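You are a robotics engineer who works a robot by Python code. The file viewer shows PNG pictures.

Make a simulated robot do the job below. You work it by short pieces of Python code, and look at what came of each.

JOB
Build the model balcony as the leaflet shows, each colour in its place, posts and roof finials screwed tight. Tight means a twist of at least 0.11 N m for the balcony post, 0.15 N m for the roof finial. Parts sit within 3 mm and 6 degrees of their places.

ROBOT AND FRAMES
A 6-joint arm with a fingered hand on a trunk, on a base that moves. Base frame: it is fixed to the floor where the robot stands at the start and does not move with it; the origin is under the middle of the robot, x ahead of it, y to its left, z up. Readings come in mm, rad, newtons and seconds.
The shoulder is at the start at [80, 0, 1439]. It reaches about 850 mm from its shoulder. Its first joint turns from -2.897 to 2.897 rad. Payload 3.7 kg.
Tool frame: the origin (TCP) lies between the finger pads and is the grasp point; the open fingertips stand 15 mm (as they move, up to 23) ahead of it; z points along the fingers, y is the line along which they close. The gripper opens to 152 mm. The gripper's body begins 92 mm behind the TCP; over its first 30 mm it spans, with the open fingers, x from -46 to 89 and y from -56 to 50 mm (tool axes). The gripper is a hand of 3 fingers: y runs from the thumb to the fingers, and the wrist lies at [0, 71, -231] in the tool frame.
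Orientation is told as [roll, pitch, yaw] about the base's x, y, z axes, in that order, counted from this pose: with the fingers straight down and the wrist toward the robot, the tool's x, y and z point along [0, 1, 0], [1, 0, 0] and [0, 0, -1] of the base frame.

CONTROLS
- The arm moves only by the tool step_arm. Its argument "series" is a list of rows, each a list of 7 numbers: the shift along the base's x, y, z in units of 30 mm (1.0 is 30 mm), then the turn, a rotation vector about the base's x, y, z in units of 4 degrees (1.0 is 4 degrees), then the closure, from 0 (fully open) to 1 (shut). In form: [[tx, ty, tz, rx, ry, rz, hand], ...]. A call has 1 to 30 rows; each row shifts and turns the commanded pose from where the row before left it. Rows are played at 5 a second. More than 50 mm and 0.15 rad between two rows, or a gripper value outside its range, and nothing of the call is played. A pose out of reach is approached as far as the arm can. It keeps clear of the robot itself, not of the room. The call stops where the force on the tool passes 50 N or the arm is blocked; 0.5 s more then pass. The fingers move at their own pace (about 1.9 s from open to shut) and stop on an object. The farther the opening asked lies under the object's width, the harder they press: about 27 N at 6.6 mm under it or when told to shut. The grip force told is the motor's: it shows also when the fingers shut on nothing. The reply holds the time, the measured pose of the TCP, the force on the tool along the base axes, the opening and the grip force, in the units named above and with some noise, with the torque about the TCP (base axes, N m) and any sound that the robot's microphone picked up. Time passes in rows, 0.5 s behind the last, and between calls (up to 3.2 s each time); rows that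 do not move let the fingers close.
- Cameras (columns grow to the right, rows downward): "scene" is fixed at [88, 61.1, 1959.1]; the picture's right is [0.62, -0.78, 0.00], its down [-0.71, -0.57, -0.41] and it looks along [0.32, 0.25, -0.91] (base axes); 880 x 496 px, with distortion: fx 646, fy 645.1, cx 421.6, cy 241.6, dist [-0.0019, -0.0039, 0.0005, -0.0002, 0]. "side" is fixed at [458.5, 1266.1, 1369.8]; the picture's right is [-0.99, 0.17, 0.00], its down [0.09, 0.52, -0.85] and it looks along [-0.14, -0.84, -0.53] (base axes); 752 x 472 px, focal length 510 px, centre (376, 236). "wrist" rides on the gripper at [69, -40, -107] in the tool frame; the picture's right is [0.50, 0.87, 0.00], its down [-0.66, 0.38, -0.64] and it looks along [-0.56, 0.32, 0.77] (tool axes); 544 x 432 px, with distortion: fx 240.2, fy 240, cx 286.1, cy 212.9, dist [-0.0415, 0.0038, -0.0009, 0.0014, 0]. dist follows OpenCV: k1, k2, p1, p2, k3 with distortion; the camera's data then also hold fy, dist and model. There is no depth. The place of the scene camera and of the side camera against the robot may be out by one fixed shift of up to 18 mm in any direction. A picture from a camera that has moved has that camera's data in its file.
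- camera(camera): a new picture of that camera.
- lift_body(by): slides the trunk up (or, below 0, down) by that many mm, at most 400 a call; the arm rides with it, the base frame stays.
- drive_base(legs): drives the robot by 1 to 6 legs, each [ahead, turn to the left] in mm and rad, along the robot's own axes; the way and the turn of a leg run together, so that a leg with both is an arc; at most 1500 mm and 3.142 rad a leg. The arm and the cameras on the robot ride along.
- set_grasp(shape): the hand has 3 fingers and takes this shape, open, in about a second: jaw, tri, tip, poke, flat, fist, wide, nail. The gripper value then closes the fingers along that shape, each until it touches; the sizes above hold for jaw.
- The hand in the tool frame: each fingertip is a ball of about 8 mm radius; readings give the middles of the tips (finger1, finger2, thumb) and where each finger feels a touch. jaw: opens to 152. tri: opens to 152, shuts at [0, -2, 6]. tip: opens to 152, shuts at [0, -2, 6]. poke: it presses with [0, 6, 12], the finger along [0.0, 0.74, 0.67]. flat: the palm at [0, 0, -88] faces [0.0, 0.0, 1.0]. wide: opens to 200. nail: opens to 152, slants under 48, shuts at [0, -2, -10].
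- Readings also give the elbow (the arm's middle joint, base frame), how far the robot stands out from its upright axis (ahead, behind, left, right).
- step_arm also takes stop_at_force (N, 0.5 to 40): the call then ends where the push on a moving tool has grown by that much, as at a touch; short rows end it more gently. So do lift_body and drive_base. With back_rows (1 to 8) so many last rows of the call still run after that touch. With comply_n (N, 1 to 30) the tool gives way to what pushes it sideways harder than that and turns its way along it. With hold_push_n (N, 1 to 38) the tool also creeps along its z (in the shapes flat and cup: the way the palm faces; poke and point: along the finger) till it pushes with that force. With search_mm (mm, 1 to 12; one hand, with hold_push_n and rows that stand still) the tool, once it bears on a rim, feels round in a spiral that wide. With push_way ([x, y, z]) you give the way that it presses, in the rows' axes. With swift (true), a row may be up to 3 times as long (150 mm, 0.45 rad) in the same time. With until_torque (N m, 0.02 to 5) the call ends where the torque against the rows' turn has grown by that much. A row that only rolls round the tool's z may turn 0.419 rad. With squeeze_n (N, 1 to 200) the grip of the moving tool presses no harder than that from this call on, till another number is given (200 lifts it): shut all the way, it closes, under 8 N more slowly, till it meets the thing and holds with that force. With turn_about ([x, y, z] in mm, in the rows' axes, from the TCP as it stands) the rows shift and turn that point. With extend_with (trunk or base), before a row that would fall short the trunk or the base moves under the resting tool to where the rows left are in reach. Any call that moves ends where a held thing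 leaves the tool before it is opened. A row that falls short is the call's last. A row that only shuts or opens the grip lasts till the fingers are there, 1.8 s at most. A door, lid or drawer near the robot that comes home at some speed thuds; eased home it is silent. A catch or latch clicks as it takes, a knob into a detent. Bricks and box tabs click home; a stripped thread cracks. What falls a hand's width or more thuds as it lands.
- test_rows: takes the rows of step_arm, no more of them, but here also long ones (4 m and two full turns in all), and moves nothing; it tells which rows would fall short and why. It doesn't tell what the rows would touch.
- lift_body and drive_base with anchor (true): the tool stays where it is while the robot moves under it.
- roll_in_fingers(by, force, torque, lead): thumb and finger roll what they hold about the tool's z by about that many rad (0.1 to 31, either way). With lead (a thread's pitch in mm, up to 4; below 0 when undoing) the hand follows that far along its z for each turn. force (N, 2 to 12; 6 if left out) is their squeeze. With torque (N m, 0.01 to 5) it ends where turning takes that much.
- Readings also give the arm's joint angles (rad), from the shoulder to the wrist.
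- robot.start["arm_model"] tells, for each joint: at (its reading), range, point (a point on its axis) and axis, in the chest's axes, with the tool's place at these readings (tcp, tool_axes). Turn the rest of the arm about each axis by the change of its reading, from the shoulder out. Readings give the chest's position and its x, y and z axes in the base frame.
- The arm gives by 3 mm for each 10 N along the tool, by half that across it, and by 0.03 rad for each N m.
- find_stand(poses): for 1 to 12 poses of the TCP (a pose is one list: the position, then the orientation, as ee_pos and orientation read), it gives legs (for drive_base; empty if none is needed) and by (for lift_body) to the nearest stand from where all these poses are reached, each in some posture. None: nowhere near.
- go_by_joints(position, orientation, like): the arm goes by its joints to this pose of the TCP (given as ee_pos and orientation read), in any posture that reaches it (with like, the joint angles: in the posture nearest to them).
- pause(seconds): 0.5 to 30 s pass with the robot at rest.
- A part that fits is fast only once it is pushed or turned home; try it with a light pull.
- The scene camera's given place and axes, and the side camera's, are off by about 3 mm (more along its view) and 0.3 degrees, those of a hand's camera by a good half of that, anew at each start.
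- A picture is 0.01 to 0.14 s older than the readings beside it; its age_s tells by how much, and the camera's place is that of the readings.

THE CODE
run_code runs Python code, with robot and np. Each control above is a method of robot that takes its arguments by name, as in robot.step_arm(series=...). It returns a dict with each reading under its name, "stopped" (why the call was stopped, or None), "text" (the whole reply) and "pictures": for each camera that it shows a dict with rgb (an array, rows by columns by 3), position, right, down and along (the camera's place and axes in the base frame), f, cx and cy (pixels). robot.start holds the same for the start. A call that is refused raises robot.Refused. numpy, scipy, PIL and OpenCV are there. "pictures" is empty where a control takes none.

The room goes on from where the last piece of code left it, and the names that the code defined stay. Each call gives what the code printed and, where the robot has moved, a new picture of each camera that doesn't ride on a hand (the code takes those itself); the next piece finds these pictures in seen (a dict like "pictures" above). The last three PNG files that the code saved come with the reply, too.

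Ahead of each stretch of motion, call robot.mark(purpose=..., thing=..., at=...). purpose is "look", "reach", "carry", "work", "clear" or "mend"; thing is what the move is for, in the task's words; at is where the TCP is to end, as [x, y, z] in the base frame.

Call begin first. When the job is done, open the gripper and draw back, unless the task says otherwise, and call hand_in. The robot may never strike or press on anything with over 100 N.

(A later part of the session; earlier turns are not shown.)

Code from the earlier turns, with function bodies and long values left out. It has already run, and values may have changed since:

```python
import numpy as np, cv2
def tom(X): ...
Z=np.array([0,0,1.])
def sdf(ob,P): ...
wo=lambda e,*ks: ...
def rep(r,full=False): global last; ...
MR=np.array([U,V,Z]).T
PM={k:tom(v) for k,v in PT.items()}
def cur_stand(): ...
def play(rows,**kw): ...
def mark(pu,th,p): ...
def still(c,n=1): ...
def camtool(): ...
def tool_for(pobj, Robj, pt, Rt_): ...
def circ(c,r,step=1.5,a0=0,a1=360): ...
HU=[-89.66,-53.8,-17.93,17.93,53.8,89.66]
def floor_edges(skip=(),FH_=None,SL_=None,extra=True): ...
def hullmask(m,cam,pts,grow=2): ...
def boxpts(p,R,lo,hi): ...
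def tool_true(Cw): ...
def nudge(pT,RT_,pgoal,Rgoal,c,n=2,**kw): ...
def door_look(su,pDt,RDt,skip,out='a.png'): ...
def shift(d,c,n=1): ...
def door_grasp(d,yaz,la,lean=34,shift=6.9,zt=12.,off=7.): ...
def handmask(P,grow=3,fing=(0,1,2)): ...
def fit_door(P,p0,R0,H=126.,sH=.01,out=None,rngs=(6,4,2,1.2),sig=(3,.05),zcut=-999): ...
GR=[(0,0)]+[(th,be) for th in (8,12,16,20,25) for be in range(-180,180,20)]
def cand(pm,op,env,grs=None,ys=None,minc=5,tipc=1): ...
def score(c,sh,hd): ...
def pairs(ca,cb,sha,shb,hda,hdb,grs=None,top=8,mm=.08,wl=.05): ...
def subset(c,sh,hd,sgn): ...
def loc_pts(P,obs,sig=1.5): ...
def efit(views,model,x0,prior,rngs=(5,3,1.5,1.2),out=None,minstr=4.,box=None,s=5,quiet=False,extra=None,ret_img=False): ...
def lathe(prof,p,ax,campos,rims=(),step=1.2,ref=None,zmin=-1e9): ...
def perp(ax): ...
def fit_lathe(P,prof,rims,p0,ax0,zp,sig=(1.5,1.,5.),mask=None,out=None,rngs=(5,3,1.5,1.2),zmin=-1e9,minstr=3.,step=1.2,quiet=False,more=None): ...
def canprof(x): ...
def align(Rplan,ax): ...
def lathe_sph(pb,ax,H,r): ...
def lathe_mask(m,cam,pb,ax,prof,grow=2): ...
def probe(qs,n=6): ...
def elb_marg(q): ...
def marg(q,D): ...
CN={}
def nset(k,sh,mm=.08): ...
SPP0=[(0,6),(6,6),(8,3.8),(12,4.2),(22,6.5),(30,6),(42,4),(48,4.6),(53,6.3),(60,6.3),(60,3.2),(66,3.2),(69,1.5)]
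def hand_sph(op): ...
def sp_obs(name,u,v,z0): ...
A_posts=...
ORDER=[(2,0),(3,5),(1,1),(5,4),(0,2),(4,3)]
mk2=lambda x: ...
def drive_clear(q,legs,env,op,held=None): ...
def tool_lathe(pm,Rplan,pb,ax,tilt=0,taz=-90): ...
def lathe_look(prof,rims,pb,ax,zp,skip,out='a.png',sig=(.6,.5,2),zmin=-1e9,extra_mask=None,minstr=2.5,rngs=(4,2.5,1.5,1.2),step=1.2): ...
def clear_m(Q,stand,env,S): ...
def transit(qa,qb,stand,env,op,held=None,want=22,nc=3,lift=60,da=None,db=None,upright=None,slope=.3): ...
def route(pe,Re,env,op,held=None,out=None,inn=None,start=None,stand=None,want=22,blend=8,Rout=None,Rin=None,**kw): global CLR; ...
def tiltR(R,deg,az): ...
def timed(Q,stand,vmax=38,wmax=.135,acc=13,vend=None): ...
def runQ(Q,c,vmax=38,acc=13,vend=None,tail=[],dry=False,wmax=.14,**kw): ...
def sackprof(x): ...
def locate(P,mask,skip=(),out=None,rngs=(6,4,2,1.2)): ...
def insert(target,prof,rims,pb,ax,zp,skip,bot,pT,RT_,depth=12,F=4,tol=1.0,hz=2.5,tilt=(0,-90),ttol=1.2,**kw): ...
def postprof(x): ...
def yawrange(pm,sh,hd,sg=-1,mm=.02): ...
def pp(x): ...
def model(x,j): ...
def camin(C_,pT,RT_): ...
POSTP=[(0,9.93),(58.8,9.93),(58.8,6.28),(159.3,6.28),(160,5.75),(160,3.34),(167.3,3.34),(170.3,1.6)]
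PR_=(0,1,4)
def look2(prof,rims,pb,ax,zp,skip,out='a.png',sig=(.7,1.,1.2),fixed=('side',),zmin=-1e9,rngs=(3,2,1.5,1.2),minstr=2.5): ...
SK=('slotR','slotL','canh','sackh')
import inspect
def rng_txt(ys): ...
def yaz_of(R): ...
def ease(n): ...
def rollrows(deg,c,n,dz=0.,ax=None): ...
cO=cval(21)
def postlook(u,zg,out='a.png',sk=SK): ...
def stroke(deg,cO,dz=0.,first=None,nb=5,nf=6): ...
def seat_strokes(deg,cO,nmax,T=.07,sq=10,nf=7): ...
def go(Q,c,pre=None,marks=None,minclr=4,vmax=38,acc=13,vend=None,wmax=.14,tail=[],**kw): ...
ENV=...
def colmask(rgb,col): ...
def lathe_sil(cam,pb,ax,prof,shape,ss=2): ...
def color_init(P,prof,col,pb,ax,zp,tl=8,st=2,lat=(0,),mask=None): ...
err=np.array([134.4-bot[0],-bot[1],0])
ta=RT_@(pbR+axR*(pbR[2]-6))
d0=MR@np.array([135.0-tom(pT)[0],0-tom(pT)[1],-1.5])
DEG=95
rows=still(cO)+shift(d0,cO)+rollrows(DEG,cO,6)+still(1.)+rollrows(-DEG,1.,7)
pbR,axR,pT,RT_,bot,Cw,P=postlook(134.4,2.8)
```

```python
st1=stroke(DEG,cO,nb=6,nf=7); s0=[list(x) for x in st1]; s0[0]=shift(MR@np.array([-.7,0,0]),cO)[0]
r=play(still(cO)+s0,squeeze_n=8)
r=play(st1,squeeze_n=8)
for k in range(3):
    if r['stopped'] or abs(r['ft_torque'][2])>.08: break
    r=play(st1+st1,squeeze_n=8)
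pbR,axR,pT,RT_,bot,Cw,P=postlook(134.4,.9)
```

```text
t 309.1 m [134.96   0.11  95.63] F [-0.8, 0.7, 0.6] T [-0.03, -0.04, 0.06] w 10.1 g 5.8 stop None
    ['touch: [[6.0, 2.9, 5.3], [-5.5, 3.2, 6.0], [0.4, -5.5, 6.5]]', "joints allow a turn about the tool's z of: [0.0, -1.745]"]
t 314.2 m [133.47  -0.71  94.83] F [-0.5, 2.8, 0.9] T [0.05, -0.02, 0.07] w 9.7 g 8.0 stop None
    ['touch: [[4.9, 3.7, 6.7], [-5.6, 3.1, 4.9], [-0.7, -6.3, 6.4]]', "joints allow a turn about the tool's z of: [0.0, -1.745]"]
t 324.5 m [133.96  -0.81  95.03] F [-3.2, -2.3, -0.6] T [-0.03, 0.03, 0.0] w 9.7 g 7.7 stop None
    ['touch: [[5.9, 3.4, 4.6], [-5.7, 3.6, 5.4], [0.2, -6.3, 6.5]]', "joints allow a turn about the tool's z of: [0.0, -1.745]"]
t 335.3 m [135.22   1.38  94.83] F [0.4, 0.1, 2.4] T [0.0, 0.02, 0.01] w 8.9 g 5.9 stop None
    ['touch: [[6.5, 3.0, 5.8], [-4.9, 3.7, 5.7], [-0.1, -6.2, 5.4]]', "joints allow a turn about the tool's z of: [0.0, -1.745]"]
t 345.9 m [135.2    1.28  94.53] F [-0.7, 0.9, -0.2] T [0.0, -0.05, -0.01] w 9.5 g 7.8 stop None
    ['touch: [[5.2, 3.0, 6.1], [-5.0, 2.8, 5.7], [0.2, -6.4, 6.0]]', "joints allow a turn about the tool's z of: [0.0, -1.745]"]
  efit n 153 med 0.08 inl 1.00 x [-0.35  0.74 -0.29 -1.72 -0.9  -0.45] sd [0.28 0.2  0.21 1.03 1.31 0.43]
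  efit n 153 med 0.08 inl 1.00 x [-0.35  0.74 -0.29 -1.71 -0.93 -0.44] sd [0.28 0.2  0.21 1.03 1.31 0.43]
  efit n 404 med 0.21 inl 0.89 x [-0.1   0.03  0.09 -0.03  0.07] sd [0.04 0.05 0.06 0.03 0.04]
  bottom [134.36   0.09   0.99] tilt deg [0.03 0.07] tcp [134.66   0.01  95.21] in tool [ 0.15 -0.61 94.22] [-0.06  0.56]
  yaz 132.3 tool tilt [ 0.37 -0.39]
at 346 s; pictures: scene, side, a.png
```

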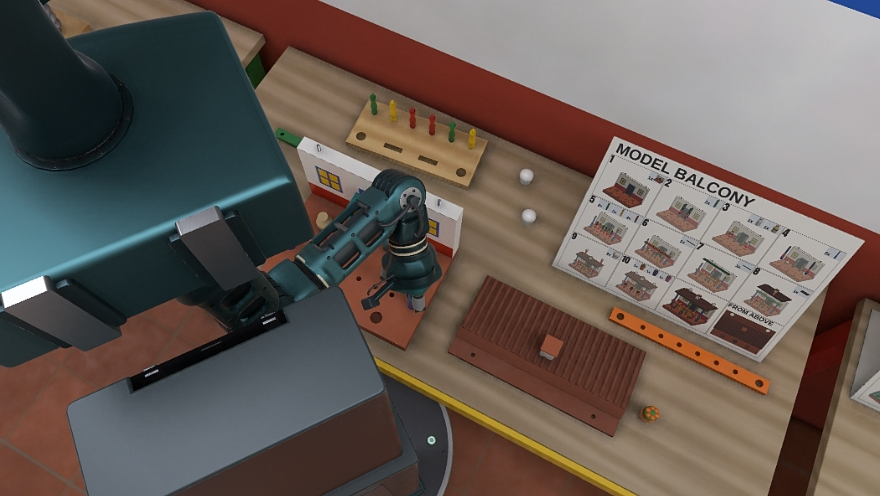

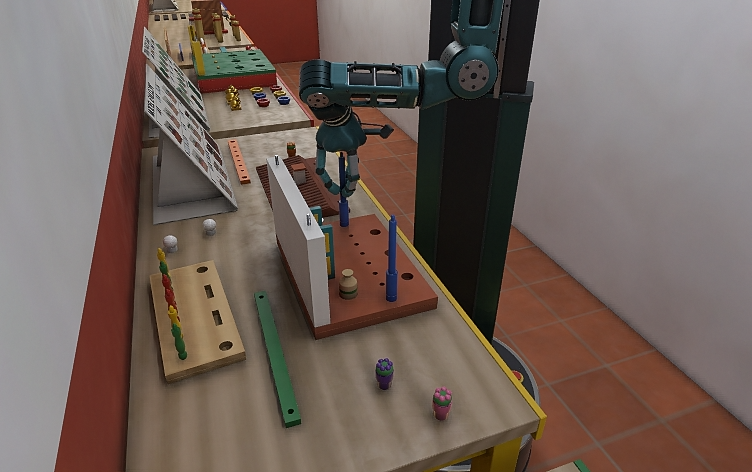

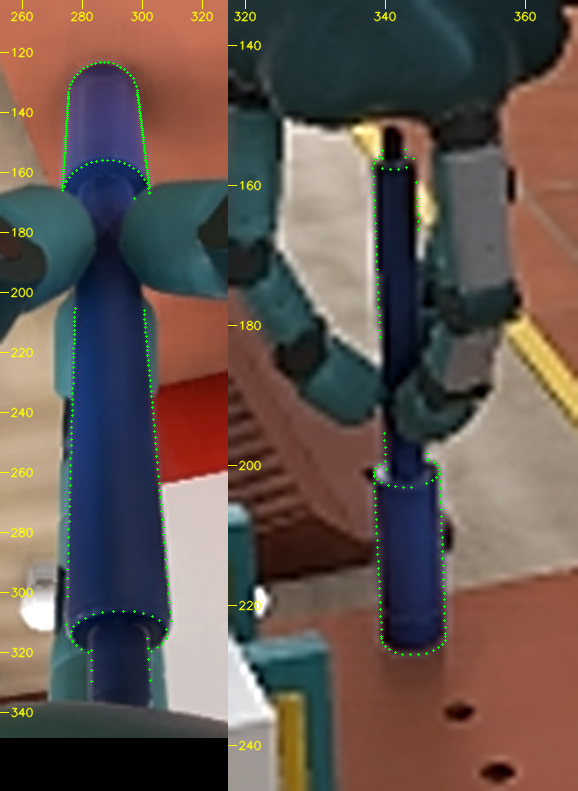

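```python
r=play(st1+st1,squeeze_n=8)
def tighten(deg,cO,nmax,T,sq=26,step=4.5,nb=6):
    for k in range(nmax):
        r=play(still(cO)+rollrows(deg,cO,nb)+still(1.,2),squeeze_n=sq)
        o0=r['orientation'][2]; n=int(np.ceil(deg/step))
        r=play([[0,0,0,0,0,-deg/n/4,1.]]*n,until_torque=T)
        d=np.degrees((r['orientation'][2]-o0+np.pi)%(2*np.pi)-np.pi); print('   stroke',k,'turned %.1f'%d)
        if r['stopped'] or r['ft_torque'][2]>.075: break
    return r,d
r,dd=tighten(DEG,cO,3,.15,step=5.5)
pbR,axR,pT,RT_,bot,Cw,P=postlook(134.4,0.)
print(last['text'])
```

```text
t 355.3 m [132.9    0.52  96.43] F [-0.9, -0.4, 0.2] T [0.01, 0.01, 0.02] w 10.4 g 7.9 stop None
    ['touch: [[5.7, 3.7, 5.2], [-6.2, 3.7, 6.0], [0.3, -5.9, 5.6]]', "joints allow a turn about the tool's z of: [0.0, -1.745]"]
t 359.2 m [133.51   0.5   95.73] F [-0.1, 0.9, 0.1] T [0.04, 0.01, 0.03] w 9.4 g 18.1 stop None
    ['mean force: [-0.29, 0.49, 0.52]', 'touch: [[6.5, 3.0, 5.0], [-5.7, 2.6, 6.3], [-0.8, -6.7, 4.8]]', "joints allow a turn about the tool's z of: [1.745, 0.0]"]
t 363.6 m [134.     0.91  95.83] F [-0.5, -0.3, -1.6] T [0.0, -0.01, 0.03] w 9.3 g 18.2 stop None
    ['touch: [[6.1, 2.9, 4.7], [-4.9, 3.2, 6.4], [0.1, -6.5, 5.5]]', "joints allow a turn about the tool's z of: [0.0, -1.745]"]
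   stroke 0 turned -94.7
t 368.1 m [133.82   0.54  97.23] F [1.6, 0.5, 0.4] T [-0.01, -0.01, 0.0] w 9.4 g 26.1 stop None
    ['mean force: [0.33, -0.34, 0.32]', 'touch: [[5.5, 3.7, 5.1], [-4.9, 3.6, 5.5], [-0.2, -5.5, 5.8]]', "joints allow a turn about the tool's z of: [1.745, 0.0]"]
t 372.2 m [134.31   0.44  97.03] F [0.3, 0.1, 0.6] T [-0.02, 0.01, -0.02] w 9.5 g 26.3 stop None
    ['touch: [[6.0, 2.9, 4.4], [-4.4, 3.0, 4.8], [0.1, -6.2, 5.3]]', "joints allow a turn about the tool's z of: [0.0, -1.745]"]
   stroke 1 turned -95.0
t 376.1 m [135.81   1.26  96.03] F [1.2, -1.5, 0.1] T [0.02, -0.02, 0.0] w 7.9 g 18.2 stop None
    ['mean force: [0.62, -0.44, 0.53]', 'touch: [[4.8, 3.8, 4.7], [-6.7, 3.8, 6.7], [-1.2, -4.3, 5.7]]', "joints allow a turn about the tool's z of: [1.745, 0.0]"]
t 380.2 m [135.39  -0.8   94.33] F [-1.7, -1.7, 0.2] T [-0.03, 0.02, 0.04] w 7.6 g 26.6 stop None
    ['touch: [[5.3, 3.8, 5.0], [-5.8, 4.4, 5.9], [-0.6, -4.6, 5.8]]', "joints allow a turn about the tool's z of: [0.0, -1.745]"]
   stroke 2 turned -95.1
  efit n 153 med 0.08 inl 1.00 x [-0.32  1.    2.01 -0.55 -0.67  0.45] sd [0.28 0.2  0.21 1.03 1.31 0.44]
  efit n 153 med 0.07 inl 1.00 x [-0.33  1.    2.01 -0.54 -0.69  0.45] sd [0.28 0.2  0.21 1.03 1.31 0.44]
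  efit n 410 med 0.20 inl 0.89 x [-0.04  0.09 -0.36 -0.16  0.02] sd [0.04 0.06 0.06 0.03 0.04]
  bottom [134.44   0.08  -0.36] tilt deg [-0.09  0.13] tcp [134.53  -1.31  95.47] in tool [-0.43  0.38 95.83] [-0.28  0.59]
  yaz 132.1 tool tilt [ 0.1  -0.49]
time_s: 380.2
ee_pos: [369.7, 311.4, 880.9]
orientation: [-0.002, -0.007, 0.934]
force: [-1.7, -1.7, 0.2]
ft_torque: [-0.03, 0.02, 0.04]
gripper_width: 7.6
grasp_force: 26.6
shape: tip
fingertips: [[10.9, 5.6, 5.6], [-10.8, 5.6, 6.5], [-0.6, -10.3, 5.4]]
touch: [[5.3, 3.8, 5.0], [-5.8, 4.4, 5.9], [-0.6, -4.6, 5.8]]
joint angles: [1.22, -0.101, 0.0, 1.728, -0.63, -1.95, -1.171]
elbow: [148.1, 393.3, 1136.0]
joints allow a turn about the tool's z of: [0.0, -1.745]
trunk travel left (down, up): [-837.0, 3.0]
robot x, y, heading: [113.2, 323.1, 1.126]
stands out: [268.0, 268.0, 304.0, 304.0]
chest position: [112.6, 320.7, 1477.6]
chest axes: [[0.432, 0.9019, 0.0002], [-0.9019, 0.432, 0.0], [-0.0001, -0.0002, 1.0]]
at 380 s; pictures: scene, side, a.png
```

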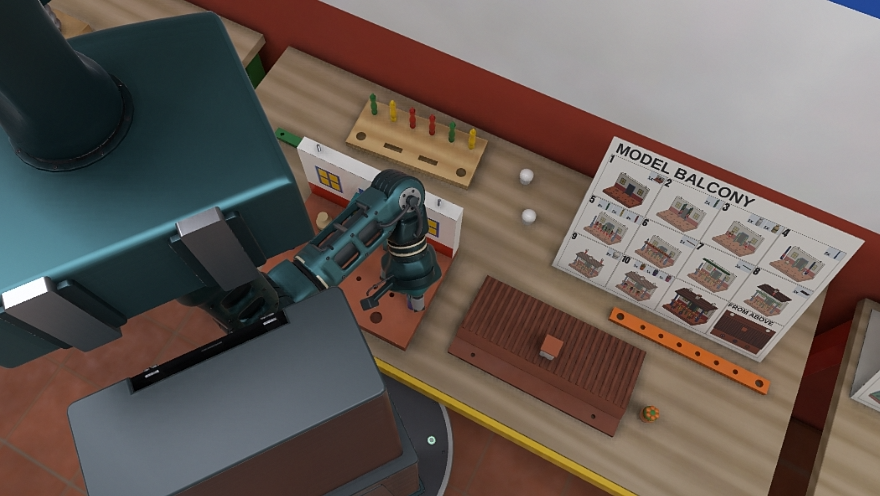

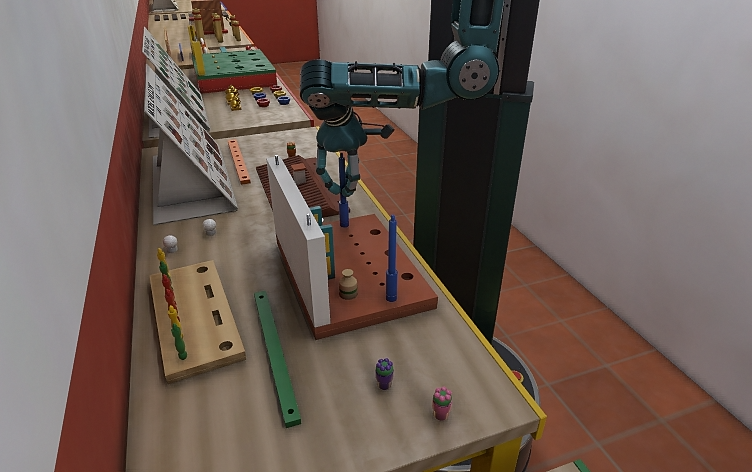

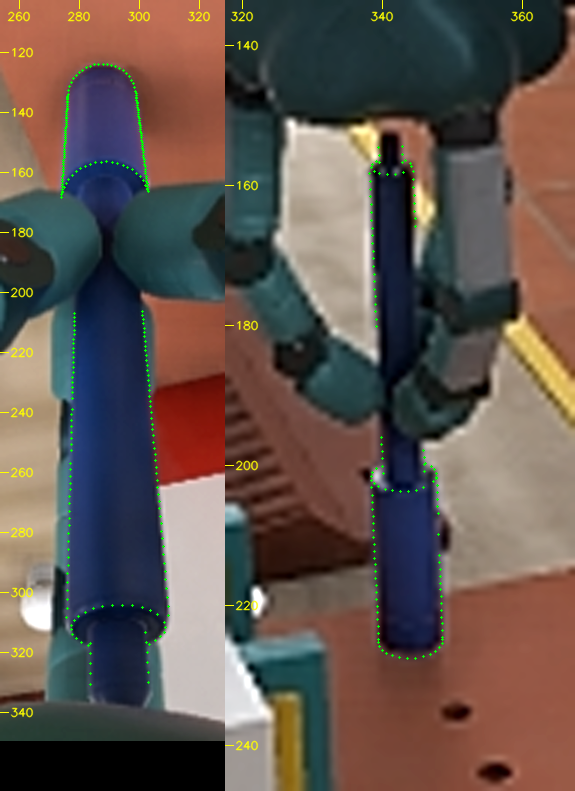

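```python
r,dd=tighten(DEG,cO,3,.15,step=5.0)
pbR,axR,pT,RT_,bot,Cw,P=postlook(134.4,-.5)
print(last['text'])
```

```text
t 384.1 m [134.14   1.6   95.43] F [1.5, -1.3, 0.0] T [-0.04, -0.02, -0.03] w 8.0 g 26.2 stop None
    ['mean force: [0.85, -0.96, 0.16]', 'touch: [[6.5, 3.5, 5.3], [-5.6, 4.0, 4.5], [-1.3, -5.3, 5.6]]', "joints allow a turn about the tool's z of: [1.745, 0.0]"]
t 388.8 m [133.92  -1.01  96.03] F [0.2, -0.5, -0.6] T [-0.04, 0.01, 0.15] w 8.1 g 25.9 stop stopped in row 19: the torque grew by the amount asked; the commanded pose is now the measured one
    ['touch: [[6.0, 2.7, 5.2], [-6.2, 4.6, 5.3], [-0.5, -4.9, 6.0]]', "joints allow a turn about the tool's z of: [0.175, -1.745]", 'stopped in row 19: the torque grew by the amount asked; the commanded pose is now the measured one']
   stroke 0 turned -92.5
  efit n 158 med 0.09 inl 1.00 x [-2.04 -0.94  0.34 -1.31  0.2   0.77] sd [0.27 0.19 0.21 1.02 1.26 0.44]
  efit n 158 med 0.08 inl 1.00 x [-2.03 -0.93  0.34 -1.33  0.21  0.76] sd [0.27 0.19 0.21 1.02 1.26 0.44]
  efit n 406 med 0.21 inl 0.91 x [ 0.01  0.07 -0.06 -0.07 -0.04] sd [0.04 0.06 0.06 0.03 0.04]
  bottom [134.46   0.04  -0.56] tilt deg [-0.08  0.02] tcp [134.68  -0.84  95.23] in tool [ 0.05 -0.11 95.79] [-0.27  0.61]
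  yaz 134.6 tool tilt [ 0.15 -0.6 ]
time_s: 388.8
ee_pos: [369.2, 312.8, 882.6]
orientation: [-0.003, -0.009, 0.98]
force: [0.2, -0.5, -0.6]
ft_torque: [-0.04, 0.01, 0.15]
gripper_width: 8.1
grasp_force: 25.9
shape: tip
fingertips: [[10.9, 5.6, 5.6], [-10.2, 6.4, 4.6], [-0.6, -10.3, 5.4]]
touch: [[6.0, 2.7, 5.2], [-6.2, 4.6, 5.3], [-0.5, -4.9, 6.0]]
joint angles: [1.215, -0.108, 0.0, 1.733, -0.639, -1.925, -1.204]
elbow: [147.4, 398.2, 1132.4]
joints allow a turn about the tool's z of: [0.175, -1.745]
trunk travel left (down, up): [-837.0, 3.0]
robot x, y, heading: [113.2, 323.1, 1.126]
stands out: [268.0, 268.0, 304.0, 304.0]
chest position: [112.6, 321.1, 1477.6]
chest axes: [[0.432, 0.9019, 0.0], [-0.9019, 0.432, -0.0001], [-0.0001, 0.0001, 1.0]]
stopped in row 19: the torque grew by the amount asked; the commanded pose is now the measured one
at 389 s; pictures: scene, side, a.png
```

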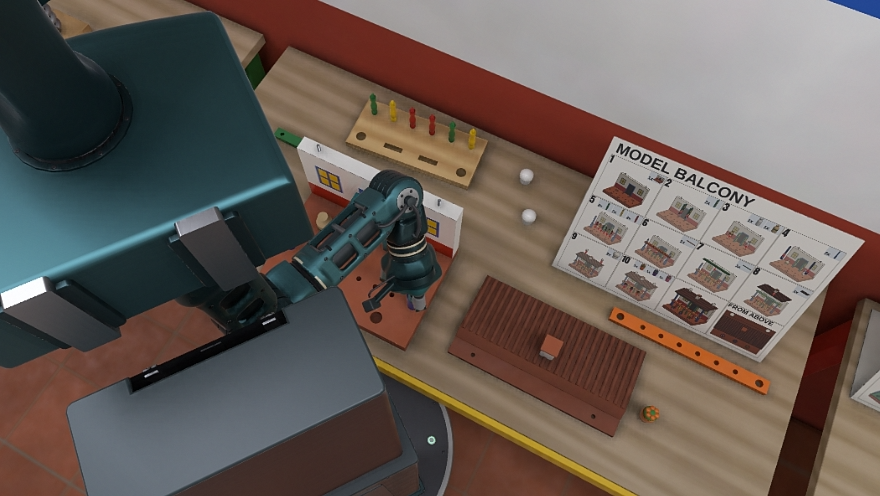

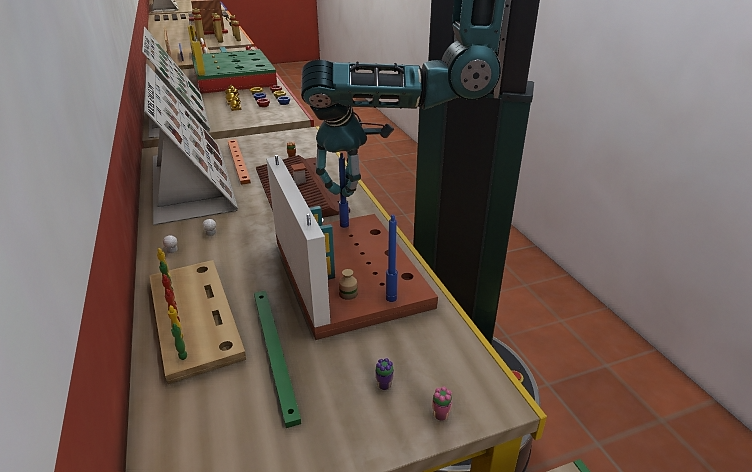

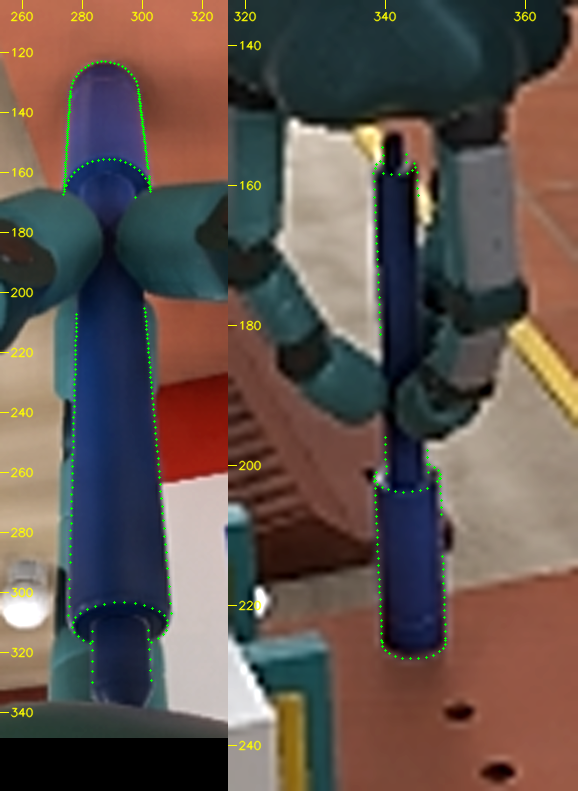

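```python
r=play([[0,0,0,0,0,-1.4/4,1.]]*3)
print(r['text'])
ENV=wo(ENV,'studR'); ENV.update({k:v for k,v in A_posts.items() if k.startswith('PR')})
print(SPP0); print({k:PM[k] for k in PM if k.startswith('sp')}); print(GR); print(CN.keys()); print(ORDER)
```

```text
t 390.1 m [134.02  -1.03  95.83] F [-0.5, 0.4, 3.8] T [0.02, 0.05, 0.19] w 8.1 g 25.8 stop None
    ['touch: [[6.1, 3.1, 4.9], [-6.6, 3.5, 5.3], [0.2, -4.9, 6.2]]', "joints allow a turn about the tool's z of: [0.0, -1.745]"]
time_s: 390.1
ee_pos: [369.2, 312.7, 882.4]
orientation: [-0.004, -0.007, 0.909]
force: [-0.5, 0.4, 3.8]
ft_torque: [0.02, 0.05, 0.19]
gripper_width: 8.1
grasp_force: 25.8
shape: tip
fingertips: [[10.9, 5.6, 5.6], [-10.2, 6.4, 4.6], [-0.6, -10.3, 5.4]]
touch: [[6.1, 3.1, 4.9], [-6.6, 3.5, 5.3], [0.2, -4.9, 6.2]]
joint angles: [1.222, -0.096, 0.0, 1.721, -0.625, -1.96, -1.15]
elbow: [148.8, 394.6, 1133.2]
joints allow a turn about the tool's z of: [0.0, -1.745]
trunk travel left (down, up): [-837.0, 3.0]
robot x, y, heading: [113.2, 323.1, 1.126]
stands out: [268.0, 268.0, 304.0, 304.0]
chest position: [112.6, 321.0, 1477.6]
chest axes: [[0.432, 0.9019, 0.0], [-0.9019, 0.432, -0.0001], [-0.0001, 0.0, 1.0]]
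[(0, 6), (6, 6), (8, 3.8), (12, 4.2), (22, 6.5), (30, 6), (42, 4), (48, 4.6), (53, 6.3), (60, 6.3), (60, 3.2), (66, 3.2), (69, 1.5)]
{'sp0': array([-141.5 ,  352.24,   59.01]), 'sp1': array([-96.82, 355.94,  59.05]), 'sp2': array([-51.03, 358.82,  59.07]), 'sp3': array([ -7.12, 362.32,  59.05]), 'sp4': array([ 36.34, 365.92,  59.03]), 'sp5': array([ 81.58, 369.22,  59.05])}
[(0, 0), (8, -180), (8, -160), (8, -140), (8, -120), (8, -100), (8, -80), (8, -60), (8, -40), (8, -20), (8, 0), (8, 20), (8, 40), (8, 60), (8, 80), (8, 100), (8, 120), (8, 140), (8, 160), (12, -180), (12, -160), (12, -140), (12, -120), (12, -100), (12, -80), (12, -60), (12, -40), (12, -20), (12, 0), (12, 20), (12, 40), (12, 60), (12, 80), (12, 100), (12, 120), (12, 140), (12, 160), (16, -180), (16, -160), (16, -140), (16, -120), (16, -100), (16, -80), (16, -60), (16, -40), (16, -20), (16, 0), (16, 20), (16, 40), (16, 60), (16, 80), (16, 100), (16, 120), (16, 140), (16, 160), (20, -180), (20, -160), (20, -140), (20, -120), (20, -100), (20, -80), (20, -60), (20, -40), (20, -20), (20, 0), (20, 20), (20, 40), (20, 60), (20, 80), (20, 100), (20, 120), (20, 140), (20, 160), (25, -180), (25, -160), (25, -140), (25, -120), (25, -100), (25, -80), (25, -60), (25, -40), (25, -20), (25, 0), (25, 20), (25, 40), (25, 60), (25, 80), (25, 100), (25, 120), (25, 140), (25, 160)]
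dict_keys(['sackp', 'sacks', 'sp0', 'h0', 'sp1', 'h1', 'sp2', 'h2', 'sp3', 'h3', 'sp4', 'h4', 'sp5', 'h5', 'pLp', 'pRp', 'pLs', 'pRs', 'cans'])
[(2, 0), (3, 5), (1, 1), (5, 4), (0, 2), (4, 3)]
at 390 s; pictures: scene, side
```

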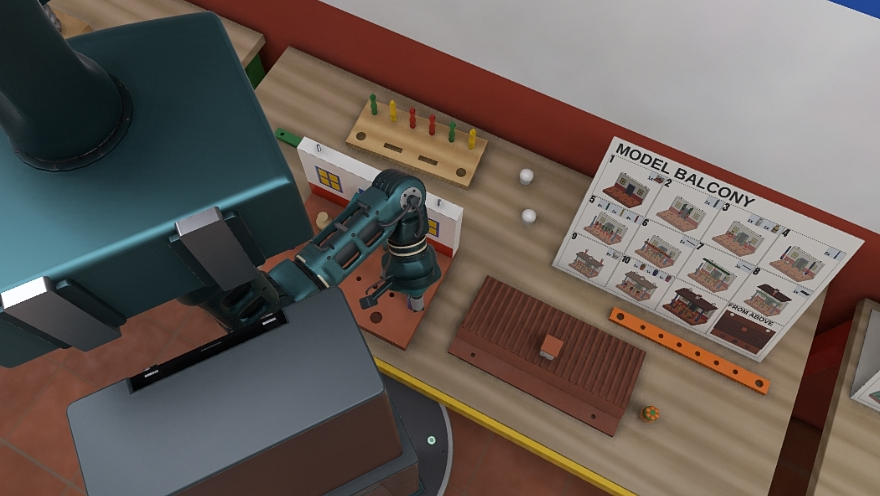

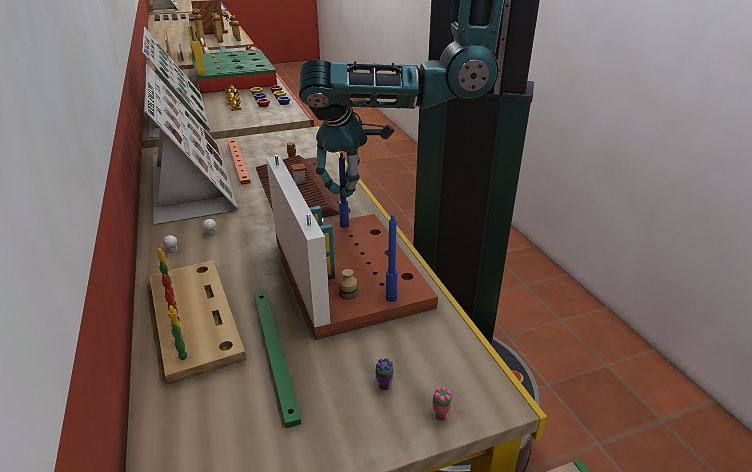

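```python
shH,hd=cur_stand(); shL=shH-Z*113; print(tom(shL))
envs=dict(ENV); CN2={}
for i,h in ORDER:
    print('sp',i,'-> h',h)
    e1=wo(envs,'sp%d'%i,'sp%dpin'%i)
    ca=cand((PM['sp%d'%i][0],PM['sp%d'%i][1],45),21,e1)
    cb=cand((HU[h],0,54),17,e1)
    CN2[i,h]=(subset(ca,shL,hd,-1),subset(cb,shL,hd,-1))
    L=pairs(*CN2[i,h],shL,shL,hd,hd,top=6)
    envs=dict(e1); envs.update(sp_obs('Sp%d'%h,HU[h],0,0))
print(HU)
```

```text
[  11.13 -202.71  578.03]
sp 2 -> h 0
   0.03 (12, 120) -140 -160 7.8 9.5 0.11 0.08 [ 0.79  0.7   0.8  -0.47 -1.07 -1.93] [ 0.2  -0.29  2.19 -0.65 -1.91 -1.35]
sp 3 -> h 5
   0.51 (8, -60) -110 -140 12.2 8.4 0.11 0.11 [ 0.77  0.68  0.8  -0.56 -0.89 -2.46] [ 0.89 -0.38  2.22 -0.66 -1.42 -2.32]
   0.48 (12, -60) -110 -140 12.9 10.5 0.09 0.1 [ 0.74  0.68  0.76 -0.66 -0.89 -2.4 ] [ 0.8  -0.36  2.18 -0.75 -1.47 -2.28]
   0.43 (8, -40) -120 -150 17.2 7.9 0.09 0.11 [ 0.76  0.69  0.77 -0.68 -0.94 -2.22] [ 0.84 -0.36  2.2  -0.75 -1.51 -2.12]
   0.33 (12, -40) -120 -150 18.5 9.1 0.08 0.09 [ 0.72  0.68  0.75 -0.79 -0.94 -2.15] [ 0.76 -0.35  2.16 -0.84 -1.56 -2.08]
   0.25 (16, -60) -100 -150 13.8 10.4 0.16 0.21 [ 0.74  0.61  0.88 -0.62 -0.82 -2.6 ] [ 0.74 -0.28  2.1  -0.86 -1.65 -2.15]
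   0.19 (20, -60) -100 -140 15.1 11.9 0.14 0.12 [ 0.7   0.61  0.86 -0.73 -0.82 -2.53] [ 0.66 -0.31  2.1  -0.9  -1.57 -2.22]
sp 1 -> h 1
   -0.48 (20, 120) -120 -100 9.4 5.6 0.11 0.1 [ 0.8   0.69  0.8  -0.14 -0.91 -2.34] [ 0.93 -0.4   2.25  0.16 -1.28 -2.86]
   -0.62 (25, 120) -120 -110 12.7 6.0 0.11 0.12 [ 0.84  0.68  0.79 -0.02 -0.88 -2.4 ] [ 1.01 -0.42  2.24  0.18 -1.26 -2.75]
   -0.7 (25, 140) -160 -130 21.1 5.9 0.1 0.1 [ 0.77  0.7   0.79 -0.34 -1.18 -1.59] [ 0.88 -0.38  2.25 -0.07 -1.43 -2.31]
sp 5 -> h 4
   0.42 (12, 80) -150 -130 11.3 10.1 0.15 0.12 [ 0.98  0.64  0.86 -0.6  -1.   -1.87] [ 1.18 -0.55  2.31 -0.18 -1.02 -2.58]
   0.08 (12, 100) -130 -140 5.2 5.4 0.13 0.12 [ 1.06  0.67  0.83 -0.26 -0.85 -2.4 ] [ 1.13 -0.51  2.31 -0.28 -1.17 -2.38]
sp 0 -> h 2
   0.41 (0, 0) -90 -160 19.4 7.7 0.08 0.1 [ 0.62  0.72  0.74 -0.27 -0.81 -2.71] [ 0.43 -0.27  2.17 -0.74 -1.91 -1.68]
   -0.36 (25, 140) -170 -150 43.4 9.6 0.08 0.11 [ 0.66  0.72  0.75 -0.41 -1.27 -1.3 ] [ 1.01 -0.43  2.28 -0.16 -1.43 -2.1 ]
   -0.59 (25, 120) -130 -130 34.1 6.0 0.14 0.13 [ 0.73  0.65  0.86 -0.21 -0.95 -2.04] [ 1.13 -0.49  2.28  0.05 -1.2  -2.52]
sp 4 -> h 3
[-89.66, -53.8, -17.93, 17.93, 53.8, 89.66]
at 390 s; pictures: none, as the robot has not moved
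```

```python
import time
t0=time.time()
GR2=[(0,0)]+[(l,a) for l in (4,7,10,13,16) for a in range(-180,180,15)]
YS2=np.arange(-180,180,5)
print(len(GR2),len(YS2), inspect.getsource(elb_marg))
def envfor(rack,placed):
    e={k:v for k,v in ENV.items() if not k.startswith('sp')}
    for i in rack: e['sp%d'%i]=ENV['sp%d'%i]; e['sp%dpin'%i]=ENV['sp%dpin'%i]
    for h in placed: e.update(sp_obs('Sp%d'%h,HU[h],0,0))
    return e
YB=np.array([y for y in YS2 if y<=-40 or y>=120])
CA={};CB={}
for i in range(6):
    CA[i]=cand((PM['sp%d'%i][0],PM['sp%d'%i][1],45),21,envfor([j for j in range(6) if j!=i],[]),grs=GR2,ys=YB,minc=4)
for h,pl in ((0,[]),(5,[]),(1,[0]),(4,[5]),(2,[1,3]),(3,[2,4])):
    CB[h]=cand((HU[h],0,54),17,envfor([],pl),grs=GR2,ys=YB,minc=4)
print(time.time()-t0,{i:len(CA[i]['cl']) for i in CA},{i:len(CB[i]['cl']) for i in CB})
```

```text
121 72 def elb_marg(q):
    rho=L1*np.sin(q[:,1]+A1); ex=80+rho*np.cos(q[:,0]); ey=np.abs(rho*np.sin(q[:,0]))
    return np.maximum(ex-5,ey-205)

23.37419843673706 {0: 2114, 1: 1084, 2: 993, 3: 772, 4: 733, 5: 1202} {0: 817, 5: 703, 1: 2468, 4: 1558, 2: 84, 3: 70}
at 390 s; pictures: none, as the robot has not moved
```

```python
def pairs2(ca,cb,sha,shb,hd,top=3,mm=.05,wl=.04,grs=None,pr=True):
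    grs=grs or GR2
    ca=subset(ca,sha,hd,-1); cb=subset(cb,shb,hd,-1)
    if len(ca['cl'])==0 or len(cb['cl'])==0: return []
    ma,qa,Da=score(ca,sha,hd); mb,qb,Db=score(cb,shb,hd); L=[]
    for g in set(ca['idx'][ma>mm,0])&set(cb['idx'][mb>mm,0]):
        I=np.where((ca['idx'][:,0]==g)&(ma>mm))[0]; J=np.where((cb['idx'][:,0]==g)&(mb>mm))[0]
        s=np.minimum(np.minimum(ca['cl'][I][:,None],cb['cl'][J][None]),12)/8+np.minimum(np.minimum(ma[I][:,None],mb[J][None]),.2)*3-np.abs(qa[I][:,None]-qb[J][None])[...,3:].sum(-1)*.12-grs[g][0]*wl
        i,j=np.unravel_index(s.argmax(),s.shape); i=I[i]; j=J[j]
        L.append((round(s.max(),2),grs[g],int(ca['idx'][i,1]),int(cb['idx'][j,1]),round(ca['cl'][i],1),round(cb['cl'][j],1),round(ma[i],2),round(mb[j],2),qa[i],qb[j]))
    L.sort(key=lambda x:-x[0])
    if pr:
        for l in L[:top]: print('      ',*l)
    return L
for dz in (15,0,-15,-30,-50):
    print('dz',dz)
    for i,h in ((2,0),(3,0),(2,5),(3,5),(1,1),(5,1),(1,4),(5,4),(0,2),(4,2),(0,3),(4,3)):
        L=pairs2(CA[i],CB[h],shL+Z*dz,shL+Z*dz,hd,pr=False)
        print('   ',i,h,*(L[0][:8] if L else ['-']))
```

```text
dz 15
    2 0 0.55 (13, 120) -135 -165 8.7 12.4 0.07 0.07
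    3 0 0.41 (13, 105) -140 -165 7.6 8.1 0.12 0.07
    2 5 0.62 (7, -60) -90 -145 5.7 6.1 0.14 0.13
    3 5 0.47 (16, 105) -135 150 8.0 7.5 0.16 0.15
    1 1 0.68 (4, 90) -90 -160 7.7 7.7 0.09 0.09
    5 1 0.7 (10, 75) -150 -165 11.1 9.0 0.06 0.06
    1 4 0.94 (13, 75) -95 -125 9.0 8.2 0.16 0.18
    5 4 0.93 (10, 75) -150 -130 11.1 10.3 0.06 0.06
    0 2 0.02 (10, -45) -90 -155 14.0 4.2 0.08 0.06
    4 2 -
    0 3 0.2 (10, -45) -80 -155 9.3 4.2 0.14 0.17
    4 3 -0.0 (16, 120) -140 -140 7.5 4.1 0.07 0.06
dz 0
    2 0 0.66 (10, 120) -140 -160 8.5 8.7 0.09 0.06
    3 0 0.6 (10, 120) -140 -160 8.2 8.7 0.1 0.06
    2 5 0.68 (7, -90) -90 -115 5.3 5.6 0.12 0.12
    3 5 0.34 (16, 105) -135 150 8.0 7.5 0.21 0.1
    1 1 0.57 (4, 105) -90 -160 7.6 7.8 0.1 0.05
    5 1 0.69 (7, 90) -145 -160 9.3 7.7 0.07 0.08
    1 4 0.98 (13, 90) -95 -130 9.3 9.8 0.14 0.19
    5 4 1.05 (13, 90) -145 -130 10.0 9.8 0.16 0.19
    0 2 -
    4 2 -
    0 3 0.26 (10, -45) -90 -155 14.0 4.2 0.14 0.13
    4 3 0.03 (16, 120) -135 -140 9.0 4.1 0.11 0.07
dz -15
    2 0 0.74 (13, 135) -135 -155 9.2 9.6 0.11 0.1
    3 0 0.64 (10, 135) -140 -155 8.1 9.2 0.09 0.07
    2 5 0.61 (7, -90) -90 -115 5.3 5.6 0.09 0.1
    3 5 0.2 (16, 105) -135 150 8.0 7.5 0.26 0.06
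    1 1 0.81 (10, 135) -140 -165 9.6 10.5 0.05 0.05
    5 1 0.88 (10, 120) -160 -165 17.7 10.2 0.05 0.05
    1 4 0.99 (13, 90) -95 -130 9.3 9.8 0.14 0.2
    5 4 1.16 (13, 90) -145 -130 10.0 9.8 0.21 0.2
    0 2 0.31 (4, -120) -85 -150 9.4 4.1 0.08 0.12
    4 2 -
    0 3 0.34 (4, -120) -85 -150 9.4 4.1 0.08 0.16
    4 3 0.11 (16, 135) -145 -140 4.6 4.6 0.09 0.15
dz -30
    2 0 0.67 (16, 150) -135 -155 10.5 12.3 0.06 0.09
    3 0 0.59 (16, 150) -135 -150 10.1 10.0 0.05 0.13
    2 5 0.59 (7, -30) -90 -130 6.8 7.2 0.06 0.05
    3 5 0.06 (16, 105) 165 155 5.1 4.8 0.06 0.08
    1 1 0.74 (10, 135) -140 -160 9.6 8.8 0.1 0.06
    5 1 0.91 (13, 135) -170 -165 19.5 10.9 0.06 0.06
    1 4 1.0 (13, 90) -95 -130 9.3 9.8 0.14 0.15
    5 4 1.05 (7, 105) -145 -135 10.0 8.6 0.14 0.12
    0 2 0.35 (4, -120) -100 -150 16.9 4.1 0.07 0.07
    4 2 -
    0 3 0.48 (4, -120) -85 -150 9.4 4.1 0.13 0.18
    4 3 0.25 (16, 135) -145 -140 4.6 4.6 0.13 0.17
dz -50
    2 0 0.74 (10, 120) -95 -80 8.3 8.7 0.05 0.08
    3 0 0.69 (10, 120) -140 -80 8.2 8.7 0.25 0.08
    2 5 0.5 (7, -15) -95 -125 4.8 5.2 0.15 0.08
    3 5 0.58 (7, -15) -145 -150 6.1 5.1 0.1 0.11
    1 1 0.6 (16, 150) -140 -155 9.0 8.6 0.1 0.09
    5 1 0.61 (13, 135) -170 -155 19.5 7.8 0.12 0.08
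    1 4 0.96 (7, 90) -145 -135 8.8 8.8 0.18 0.09
    5 4 1.16 (0, 0) -145 -140 9.1 7.7 0.09 0.11
    0 2 0.1 (16, 135) -125 -140 16.2 4.6 0.15 0.08
    4 2 0.2 (10, 165) -135 -145 6.6 4.2 0.07 0.15
    0 3 0.51 (4, -120) -100 -150 16.9 4.1 0.13 0.11
    4 3 0.24 (10, 165) -135 -145 6.6 4.2 0.07 0.15
at 390 s; pictures: none, as the robot has not moved
```

```python
import itertools
t0=time.time()
def cand3(pm,op,nb):
    c=cand(pm,op,envfor([],[]),grs=GR2,ys=YB,minc=4)
    S,T=hand_sph(op); P_=tom((c['p'][:,None]+np.einsum('sk,njk->nsj',S[:,:3],c['R'])).reshape(-1,3)); c['nb']={}
    for k,e in nb.items():
        cl=np.min([sdf(ob,P_) for ob in e.values()],0).reshape(len(c['p']),-1)-S[:,3]
        c['nb'][k]=cl.min(1)
    return c
CA={i:cand3((PM['sp%d'%i][0],PM['sp%d'%i][1],45),21,{j:{k:ENV[k] for k in('sp%d'%j,'sp%dpin'%j)} for j in(i-1,i+1) if 0<=j<6}) for i in range(6)}
CB={h:cand3((HU[h],0,54),17,{j:sp_obs('s',HU[j],0,0) for j in(h-1,h+1) if 0<=j<6}) for h in range(6)}
def withnb(c,present):
    cl=c['cl'].copy()
    for k,v in c['nb'].items():
        if k in present: cl=np.minimum(cl,v+1.5)
    k=cl>=4
    return {**c,'cl':cl[k],**{n:c[n][k] for n in('idx','R','p','w')}}
print(time.time()-t0)
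COL={0:(2,3),5:(2,3),1:(1,5),4:(1,5),2:(0,4),3:(0,4)}
RES={}
for dz in (0,-15,-30,-45):
    memo={}
    def best(i,h,rack,placed):
        key=(i,h,tuple(j for j in(i-1,i+1) if j in rack),tuple(j for j in(h-1,h+1) if j in placed))
        if key not in memo:
            L=pairs2(withnb(CA[i],key[2]),withnb(CB[h],key[3]),shL+Z*dz,shL+Z*dz,hd,pr=False,mm=.06); memo[key]=L[0] if L else None
        return memo[key]
    out=[]
    for perm in itertools.permutations(range(6)):
        for sw in itertools.product((0,1),repeat=3):
            asg={0:COL[0][sw[0]],5:COL[0][1-sw[0]],1:COL[1][sw[1]],4:COL[1][1-sw[1]],2:COL[2][sw[2]],3:COL[2][1-sw[2]]}
            rack=set(range(6)); placed=set(); sc=[]
            for h in perm:
                rack.discard(asg[h]); b_=best(asg[h],h,rack,placed)
                if b_ is None: break
                sc.append((asg[h],h,b_)); placed.add(h)
            else: out.append((sum(s_[2][0] for s_ in sc)+2*min(s_[2][0] for s_ in sc),sc))
    out.sort(key=lambda x:-x[0]); RES[dz]=out
    print('dz',dz,time.time()-t0)
    if out:
        print('  ',round(out[0][0],2))
        for i,h,b_ in out[0][1]: print('     ',i,h,*b_)
```

```text
20.557588815689087
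dz 0 24.063037872314453
   7.83
      3 0 0.67 (10, 120) -140 -160 9.7 8.7 0.1 0.06 [ 0.86  0.71  0.77 -0.47 -1.04 -2.  ] [ 0.2  -0.26  2.17 -0.67 -1.94 -1.38]
      5 1 0.88 (7, 90) -145 -160 10.8 9.2 0.07 0.08 [ 0.98  0.73  0.72 -0.57 -0.98 -1.98] [ 0.25 -0.29  2.18 -0.75 -1.93 -1.46]
      4 2 1.26 (4, 90) -130 -165 17.8 11.0 0.1 0.09 [ 0.91  0.7   0.78 -0.49 -0.94 -2.22] [ 0.42 -0.3   2.19 -0.74 -1.91 -1.55]
      0 3 1.43 (0, 0) -90 -170 13.6 12.9 0.08 0.1 [ 0.62  0.72  0.74 -0.27 -0.81 -2.71] [ 0.61 -0.27  2.17 -0.74 -1.91 -1.68]
      1 4 1.58 (0, 0) -90 -170 13.5 12.9 0.13 0.18 [ 0.71  0.68  0.83 -0.19 -0.83 -2.84] [ 0.78 -0.3   2.19 -0.72 -1.79 -1.81]
      2 5 0.67 (10, -60) -95 -155 16.0 6.1 0.17 0.21 [ 0.71  0.62  0.91 -0.45 -0.83 -2.71] [ 0.83 -0.29  2.15 -0.78 -1.64 -2.11]
dz -15 28.33777618408203
   8.39
      0 3 1.6 (0, 0) -90 -160 13.6 31.1 0.13 0.13 [ 0.62  0.7   0.83 -0.25 -0.88 -2.74] [ 0.6  -0.3   2.25 -0.73 -1.84 -1.84]
      1 4 1.73 (0, 0) -95 -170 15.5 12.9 0.17 0.17 [ 0.69  0.67  0.9  -0.26 -0.91 -2.74] [ 0.78 -0.29  2.24 -0.73 -1.84 -1.85]
      2 0 0.98 (13, 135) -135 -160 12.2 12.9 0.11 0.07 [ 0.81  0.74  0.79 -0.37 -1.09 -2.09] [ 0.28 -0.28  2.25 -0.6  -1.94 -1.45]
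      3 5 0.76 (10, -60) -100 -155 11.8 6.1 0.22 0.22 [ 0.78  0.61  0.97 -0.43 -0.89 -2.73] [ 0.83 -0.28  2.2  -0.79 -1.68 -2.16]
      4 2 1.34 (4, -75) -125 -135 11.8 11.5 0.07 0.07 [ 0.86  0.76  0.72 -0.57 -0.99 -2.3 ] [ 0.4  -0.31  2.25 -0.72 -1.73 -2.05]
      5 1 0.66 (0, 0) -130 -150 11.9 5.5 0.07 0.06 [ 0.97  0.76  0.72 -0.5  -0.95 -2.31] [ 0.28 -0.24  2.2  -0.76 -1.94 -1.74]
dz -30 32.50476312637329
   8.59
      2 0 0.86 (16, 150) -135 -155 12.0 12.3 0.06 0.09 [ 0.84  0.81  0.7  -0.29 -1.14 -2.15] [ 0.4  -0.26  2.31 -0.5  -1.92 -1.63]
      5 1 0.94 (10, 120) -170 -160 19.6 10.0 0.06 0.06 [ 0.98  0.8   0.7  -0.59 -1.27 -1.63] [ 0.34 -0.31  2.32 -0.68 -1.94 -1.56]
      4 2 1.23 (7, 120) -160 -165 17.6 11.4 0.08 0.06 [ 0.89  0.79  0.73 -0.6  -1.27 -1.74] [ 0.49 -0.31  2.32 -0.7  -1.94 -1.64]
      0 3 1.41 (4, 105) -130 -170 17.5 12.9 0.07 0.07 [ 0.57  0.79  0.72 -0.61 -1.16 -1.91] [ 0.62 -0.3   2.31 -0.74 -1.94 -1.72]
      1 4 1.72 (0, 0) -105 -165 16.9 11.1 0.19 0.18 [ 0.67  0.69  0.92 -0.38 -1.01 -2.52] [ 0.79 -0.29  2.3  -0.72 -1.83 -1.95]
      3 5 0.81 (10, -60) -110 -155 12.6 6.1 0.2 0.24 [ 0.76  0.66  0.95 -0.56 -1.   -2.52] [ 0.83 -0.27  2.25 -0.79 -1.73 -2.2 ]
dz -45 36.54579472541809
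   8.21
      3 0 0.73 (10, 120) -140 -80 9.7 8.7 0.24 0.07 [ 0.86  0.68  1.   -0.43 -1.22 -2.09] [ 0.58 -0.33  2.4   0.02 -1.44 -2.92]
      4 3 1.76 (0, 0) -140 -155 14.4 34.0 0.13 0.13 [ 0.87  0.77  0.83 -0.59 -1.19 -2.1 ] [ 0.6  -0.29  2.36 -0.73 -1.88 -1.99]
      0 2 1.55 (4, -135) -95 -130 16.4 13.2 0.13 0.13 [ 0.6   0.77  0.83 -0.33 -1.03 -2.65] [ 0.49 -0.29  2.37 -0.61 -1.77 -2.25]
      1 1 0.57 (7, 135) -140 -145 12.4 4.7 0.12 0.12 [ 0.67  0.78  0.81 -0.54 -1.28 -1.91] [ 0.38 -0.28  2.37 -0.64 -1.89 -1.88]
      5 4 1.63 (0, 0) -135 -165 14.9 11.1 0.14 0.13 [ 0.96  0.76  0.84 -0.51 -1.11 -2.28] [ 0.79 -0.28  2.35 -0.73 -1.88 -1.99]
      2 5 0.83 (10, -60) -110 -155 16.5 6.1 0.21 0.24 [ 0.67  0.67  0.97 -0.59 -1.08 -2.46] [ 0.83 -0.26  2.29 -0.8  -1.77 -2.25]
at 390 s; pictures: none, as the robot has not moved
```

```python
LR={}
for dz in (-10,-20,-30,-40):
    out=[]
    for sw in itertools.product((0,1),repeat=3):
        asg={0:COL[0][sw[0]],5:COL[0][1-sw[0]],1:COL[1][sw[1]],4:COL[1][1-sw[1]],2:COL[2][sw[2]],3:COL[2][1-sw[2]]}
        rack=set(range(6)); placed=set(); sc=[]
        for h in range(6):
            rack.discard(asg[h]); L=pairs2(withnb(CA[asg[h]],rack),withnb(CB[h],placed),shL+Z*dz,shL+Z*dz,hd,pr=False,mm=.085,wl=.05)
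            if not L: break
            sc.append((asg[h],h,L[0])); placed.add(h)
        else: out.append((sum(s_[2][0] for s_ in sc)+2*min(s_[2][0] for s_ in sc),sc))
    out.sort(key=lambda x:-x[0]); LR[dz]=out
    if out:
        print('dz',dz,round(out[0][0],2))
        for i,h,b_ in out[0][1]: print('     ',i,h,*b_)
```

```text
dz -10 7.01
      3 0 0.61 (13, 135) -135 -160 9.8 12.9 0.09 0.09 [ 0.9   0.74  0.76 -0.33 -1.04 -2.17] [ 0.28 -0.28  2.23 -0.6  -1.92 -1.43]
      5 1 0.53 (4, 90) -135 -150 5.3 5.7 0.09 0.09 [ 0.99  0.73  0.76 -0.49 -0.96 -2.22] [ 0.27 -0.29  2.22 -0.74 -1.87 -1.66]
      4 2 1.05 (0, 0) -115 -155 8.6 7.4 0.13 0.12 [ 0.92  0.69  0.84 -0.36 -0.91 -2.57] [ 0.43 -0.28  2.21 -0.74 -1.88 -1.77]
      0 3 1.43 (0, 0) -90 -165 13.6 11.1 0.11 0.12 [ 0.62  0.71  0.81 -0.26 -0.86 -2.73] [ 0.6  -0.29  2.22 -0.74 -1.88 -1.77]
      1 4 1.68 (0, 0) -95 -170 15.5 12.9 0.15 0.18 [ 0.69  0.68  0.87 -0.26 -0.89 -2.73] [ 0.78 -0.29  2.22 -0.73 -1.82 -1.83]
      2 5 0.65 (10, -60) -95 -155 16.0 6.1 0.21 0.22 [ 0.71  0.61  0.96 -0.43 -0.87 -2.73] [ 0.83 -0.28  2.18 -0.78 -1.67 -2.14]
dz -20 7.73
      3 0 0.66 (13, 135) -135 -155 9.8 9.6 0.12 0.11 [ 0.9   0.73  0.81 -0.33 -1.09 -2.19] [ 0.29 -0.28  2.28 -0.59 -1.9  -1.54]
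      5 1 0.71 (7, 120) -140 -155 9.5 8.0 0.09 0.09 [ 1.01  0.75  0.77 -0.44 -1.02 -2.18] [ 0.33 -0.3   2.27 -0.69 -1.9  -1.64]
      4 2 1.18 (7, 135) -135 -165 18.6 11.6 0.1 0.09 [ 0.93  0.75  0.77 -0.42 -1.05 -2.21] [ 0.52 -0.31  2.29 -0.66 -1.92 -1.65]
      0 3 1.44 (0, 0) -105 -165 20.1 11.1 0.1 0.09 [ 0.59  0.74  0.78 -0.46 -0.97 -2.39] [ 0.6  -0.28  2.25 -0.75 -1.91 -1.8 ]
      1 4 1.74 (0, 0) -105 -170 16.9 12.9 0.15 0.15 [ 0.67  0.69  0.87 -0.39 -0.97 -2.5 ] [ 0.78 -0.28  2.26 -0.73 -1.85 -1.86]
      2 5 0.68 (10, -60) -100 -155 15.8 6.1 0.21 0.23 [ 0.69  0.63  0.96 -0.49 -0.94 -2.63] [ 0.83 -0.28  2.21 -0.79 -1.7  -2.17]
dz -30 6.56
      2 0 0.4 (10, 135) -100 -80 7.2 5.5 0.14 0.1 [ 0.85  0.74  0.84 -0.05 -1.   -2.83] [ 0.56 -0.31  2.34 -0.01 -1.44 -2.9 ]
      5 1 0.55 (7, 135) -135 -150 7.6 6.6 0.09 0.11 [ 1.02  0.77  0.77 -0.37 -1.04 -2.31] [ 0.37 -0.29  2.31 -0.65 -1.89 -1.77]
      4 2 1.02 (7, 135) -145 -160 11.7 9.9 0.1 0.09 [ 0.92  0.77  0.78 -0.49 -1.16 -2.03] [ 0.53 -0.31  2.33 -0.65 -1.89 -1.75]
      0 3 1.36 (4, 120) -115 -165 23.7 11.2 0.11 0.12 [ 0.6   0.75  0.81 -0.46 -1.06 -2.23] [ 0.64 -0.31  2.32 -0.7  -1.88 -1.8 ]
      1 4 1.72 (0, 0) -105 -165 16.9 11.1 0.19 0.18 [ 0.67  0.69  0.92 -0.38 -1.01 -2.52] [ 0.79 -0.29  2.3  -0.72 -1.83 -1.95]
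      3 5 0.71 (10, -60) -110 -155 12.6 6.1 0.2 0.24 [ 0.76  0.66  0.95 -0.56 -1.   -2.52] [ 0.83 -0.27  2.25 -0.79 -1.73 -2.2 ]
dz -40 7.0
      2 0 0.56 (16, 135) -135 -155 11.4 10.3 0.19 0.09 [ 0.84  0.71  0.93 -0.29 -1.19 -2.15] [ 0.33 -0.29  2.36 -0.56 -1.92 -1.58]
      5 1 0.62 (7, 120) -155 -150 17.1 6.4 0.1 0.09 [ 0.98  0.78  0.79 -0.55 -1.21 -1.92] [ 0.34 -0.29  2.35 -0.69 -1.91 -1.76]
      0 2 0.91 (4, 120) -125 -155 19.9 7.7 0.1 0.09 [ 0.58  0.78  0.79 -0.54 -1.16 -2.05] [ 0.47 -0.3   2.35 -0.71 -1.91 -1.83]
      4 3 1.38 (4, 105) -155 -165 15.3 11.1 0.1 0.1 [ 0.87  0.78  0.77 -0.63 -1.27 -1.83] [ 0.62 -0.31  2.36 -0.73 -1.91 -1.81]
      1 4 1.69 (0, 0) -120 -165 21.9 11.1 0.15 0.15 [ 0.64  0.74  0.87 -0.54 -1.14 -2.22] [ 0.79 -0.28  2.34 -0.73 -1.86 -1.98]
      3 5 0.72 (7, -45) -120 -155 16.3 4.6 0.21 0.2 [ 0.76  0.67  0.96 -0.59 -1.09 -2.36] [ 0.86 -0.3   2.32 -0.76 -1.7  -2.2 ]
at 390 s; pictures: none, as the robot has not moved
```

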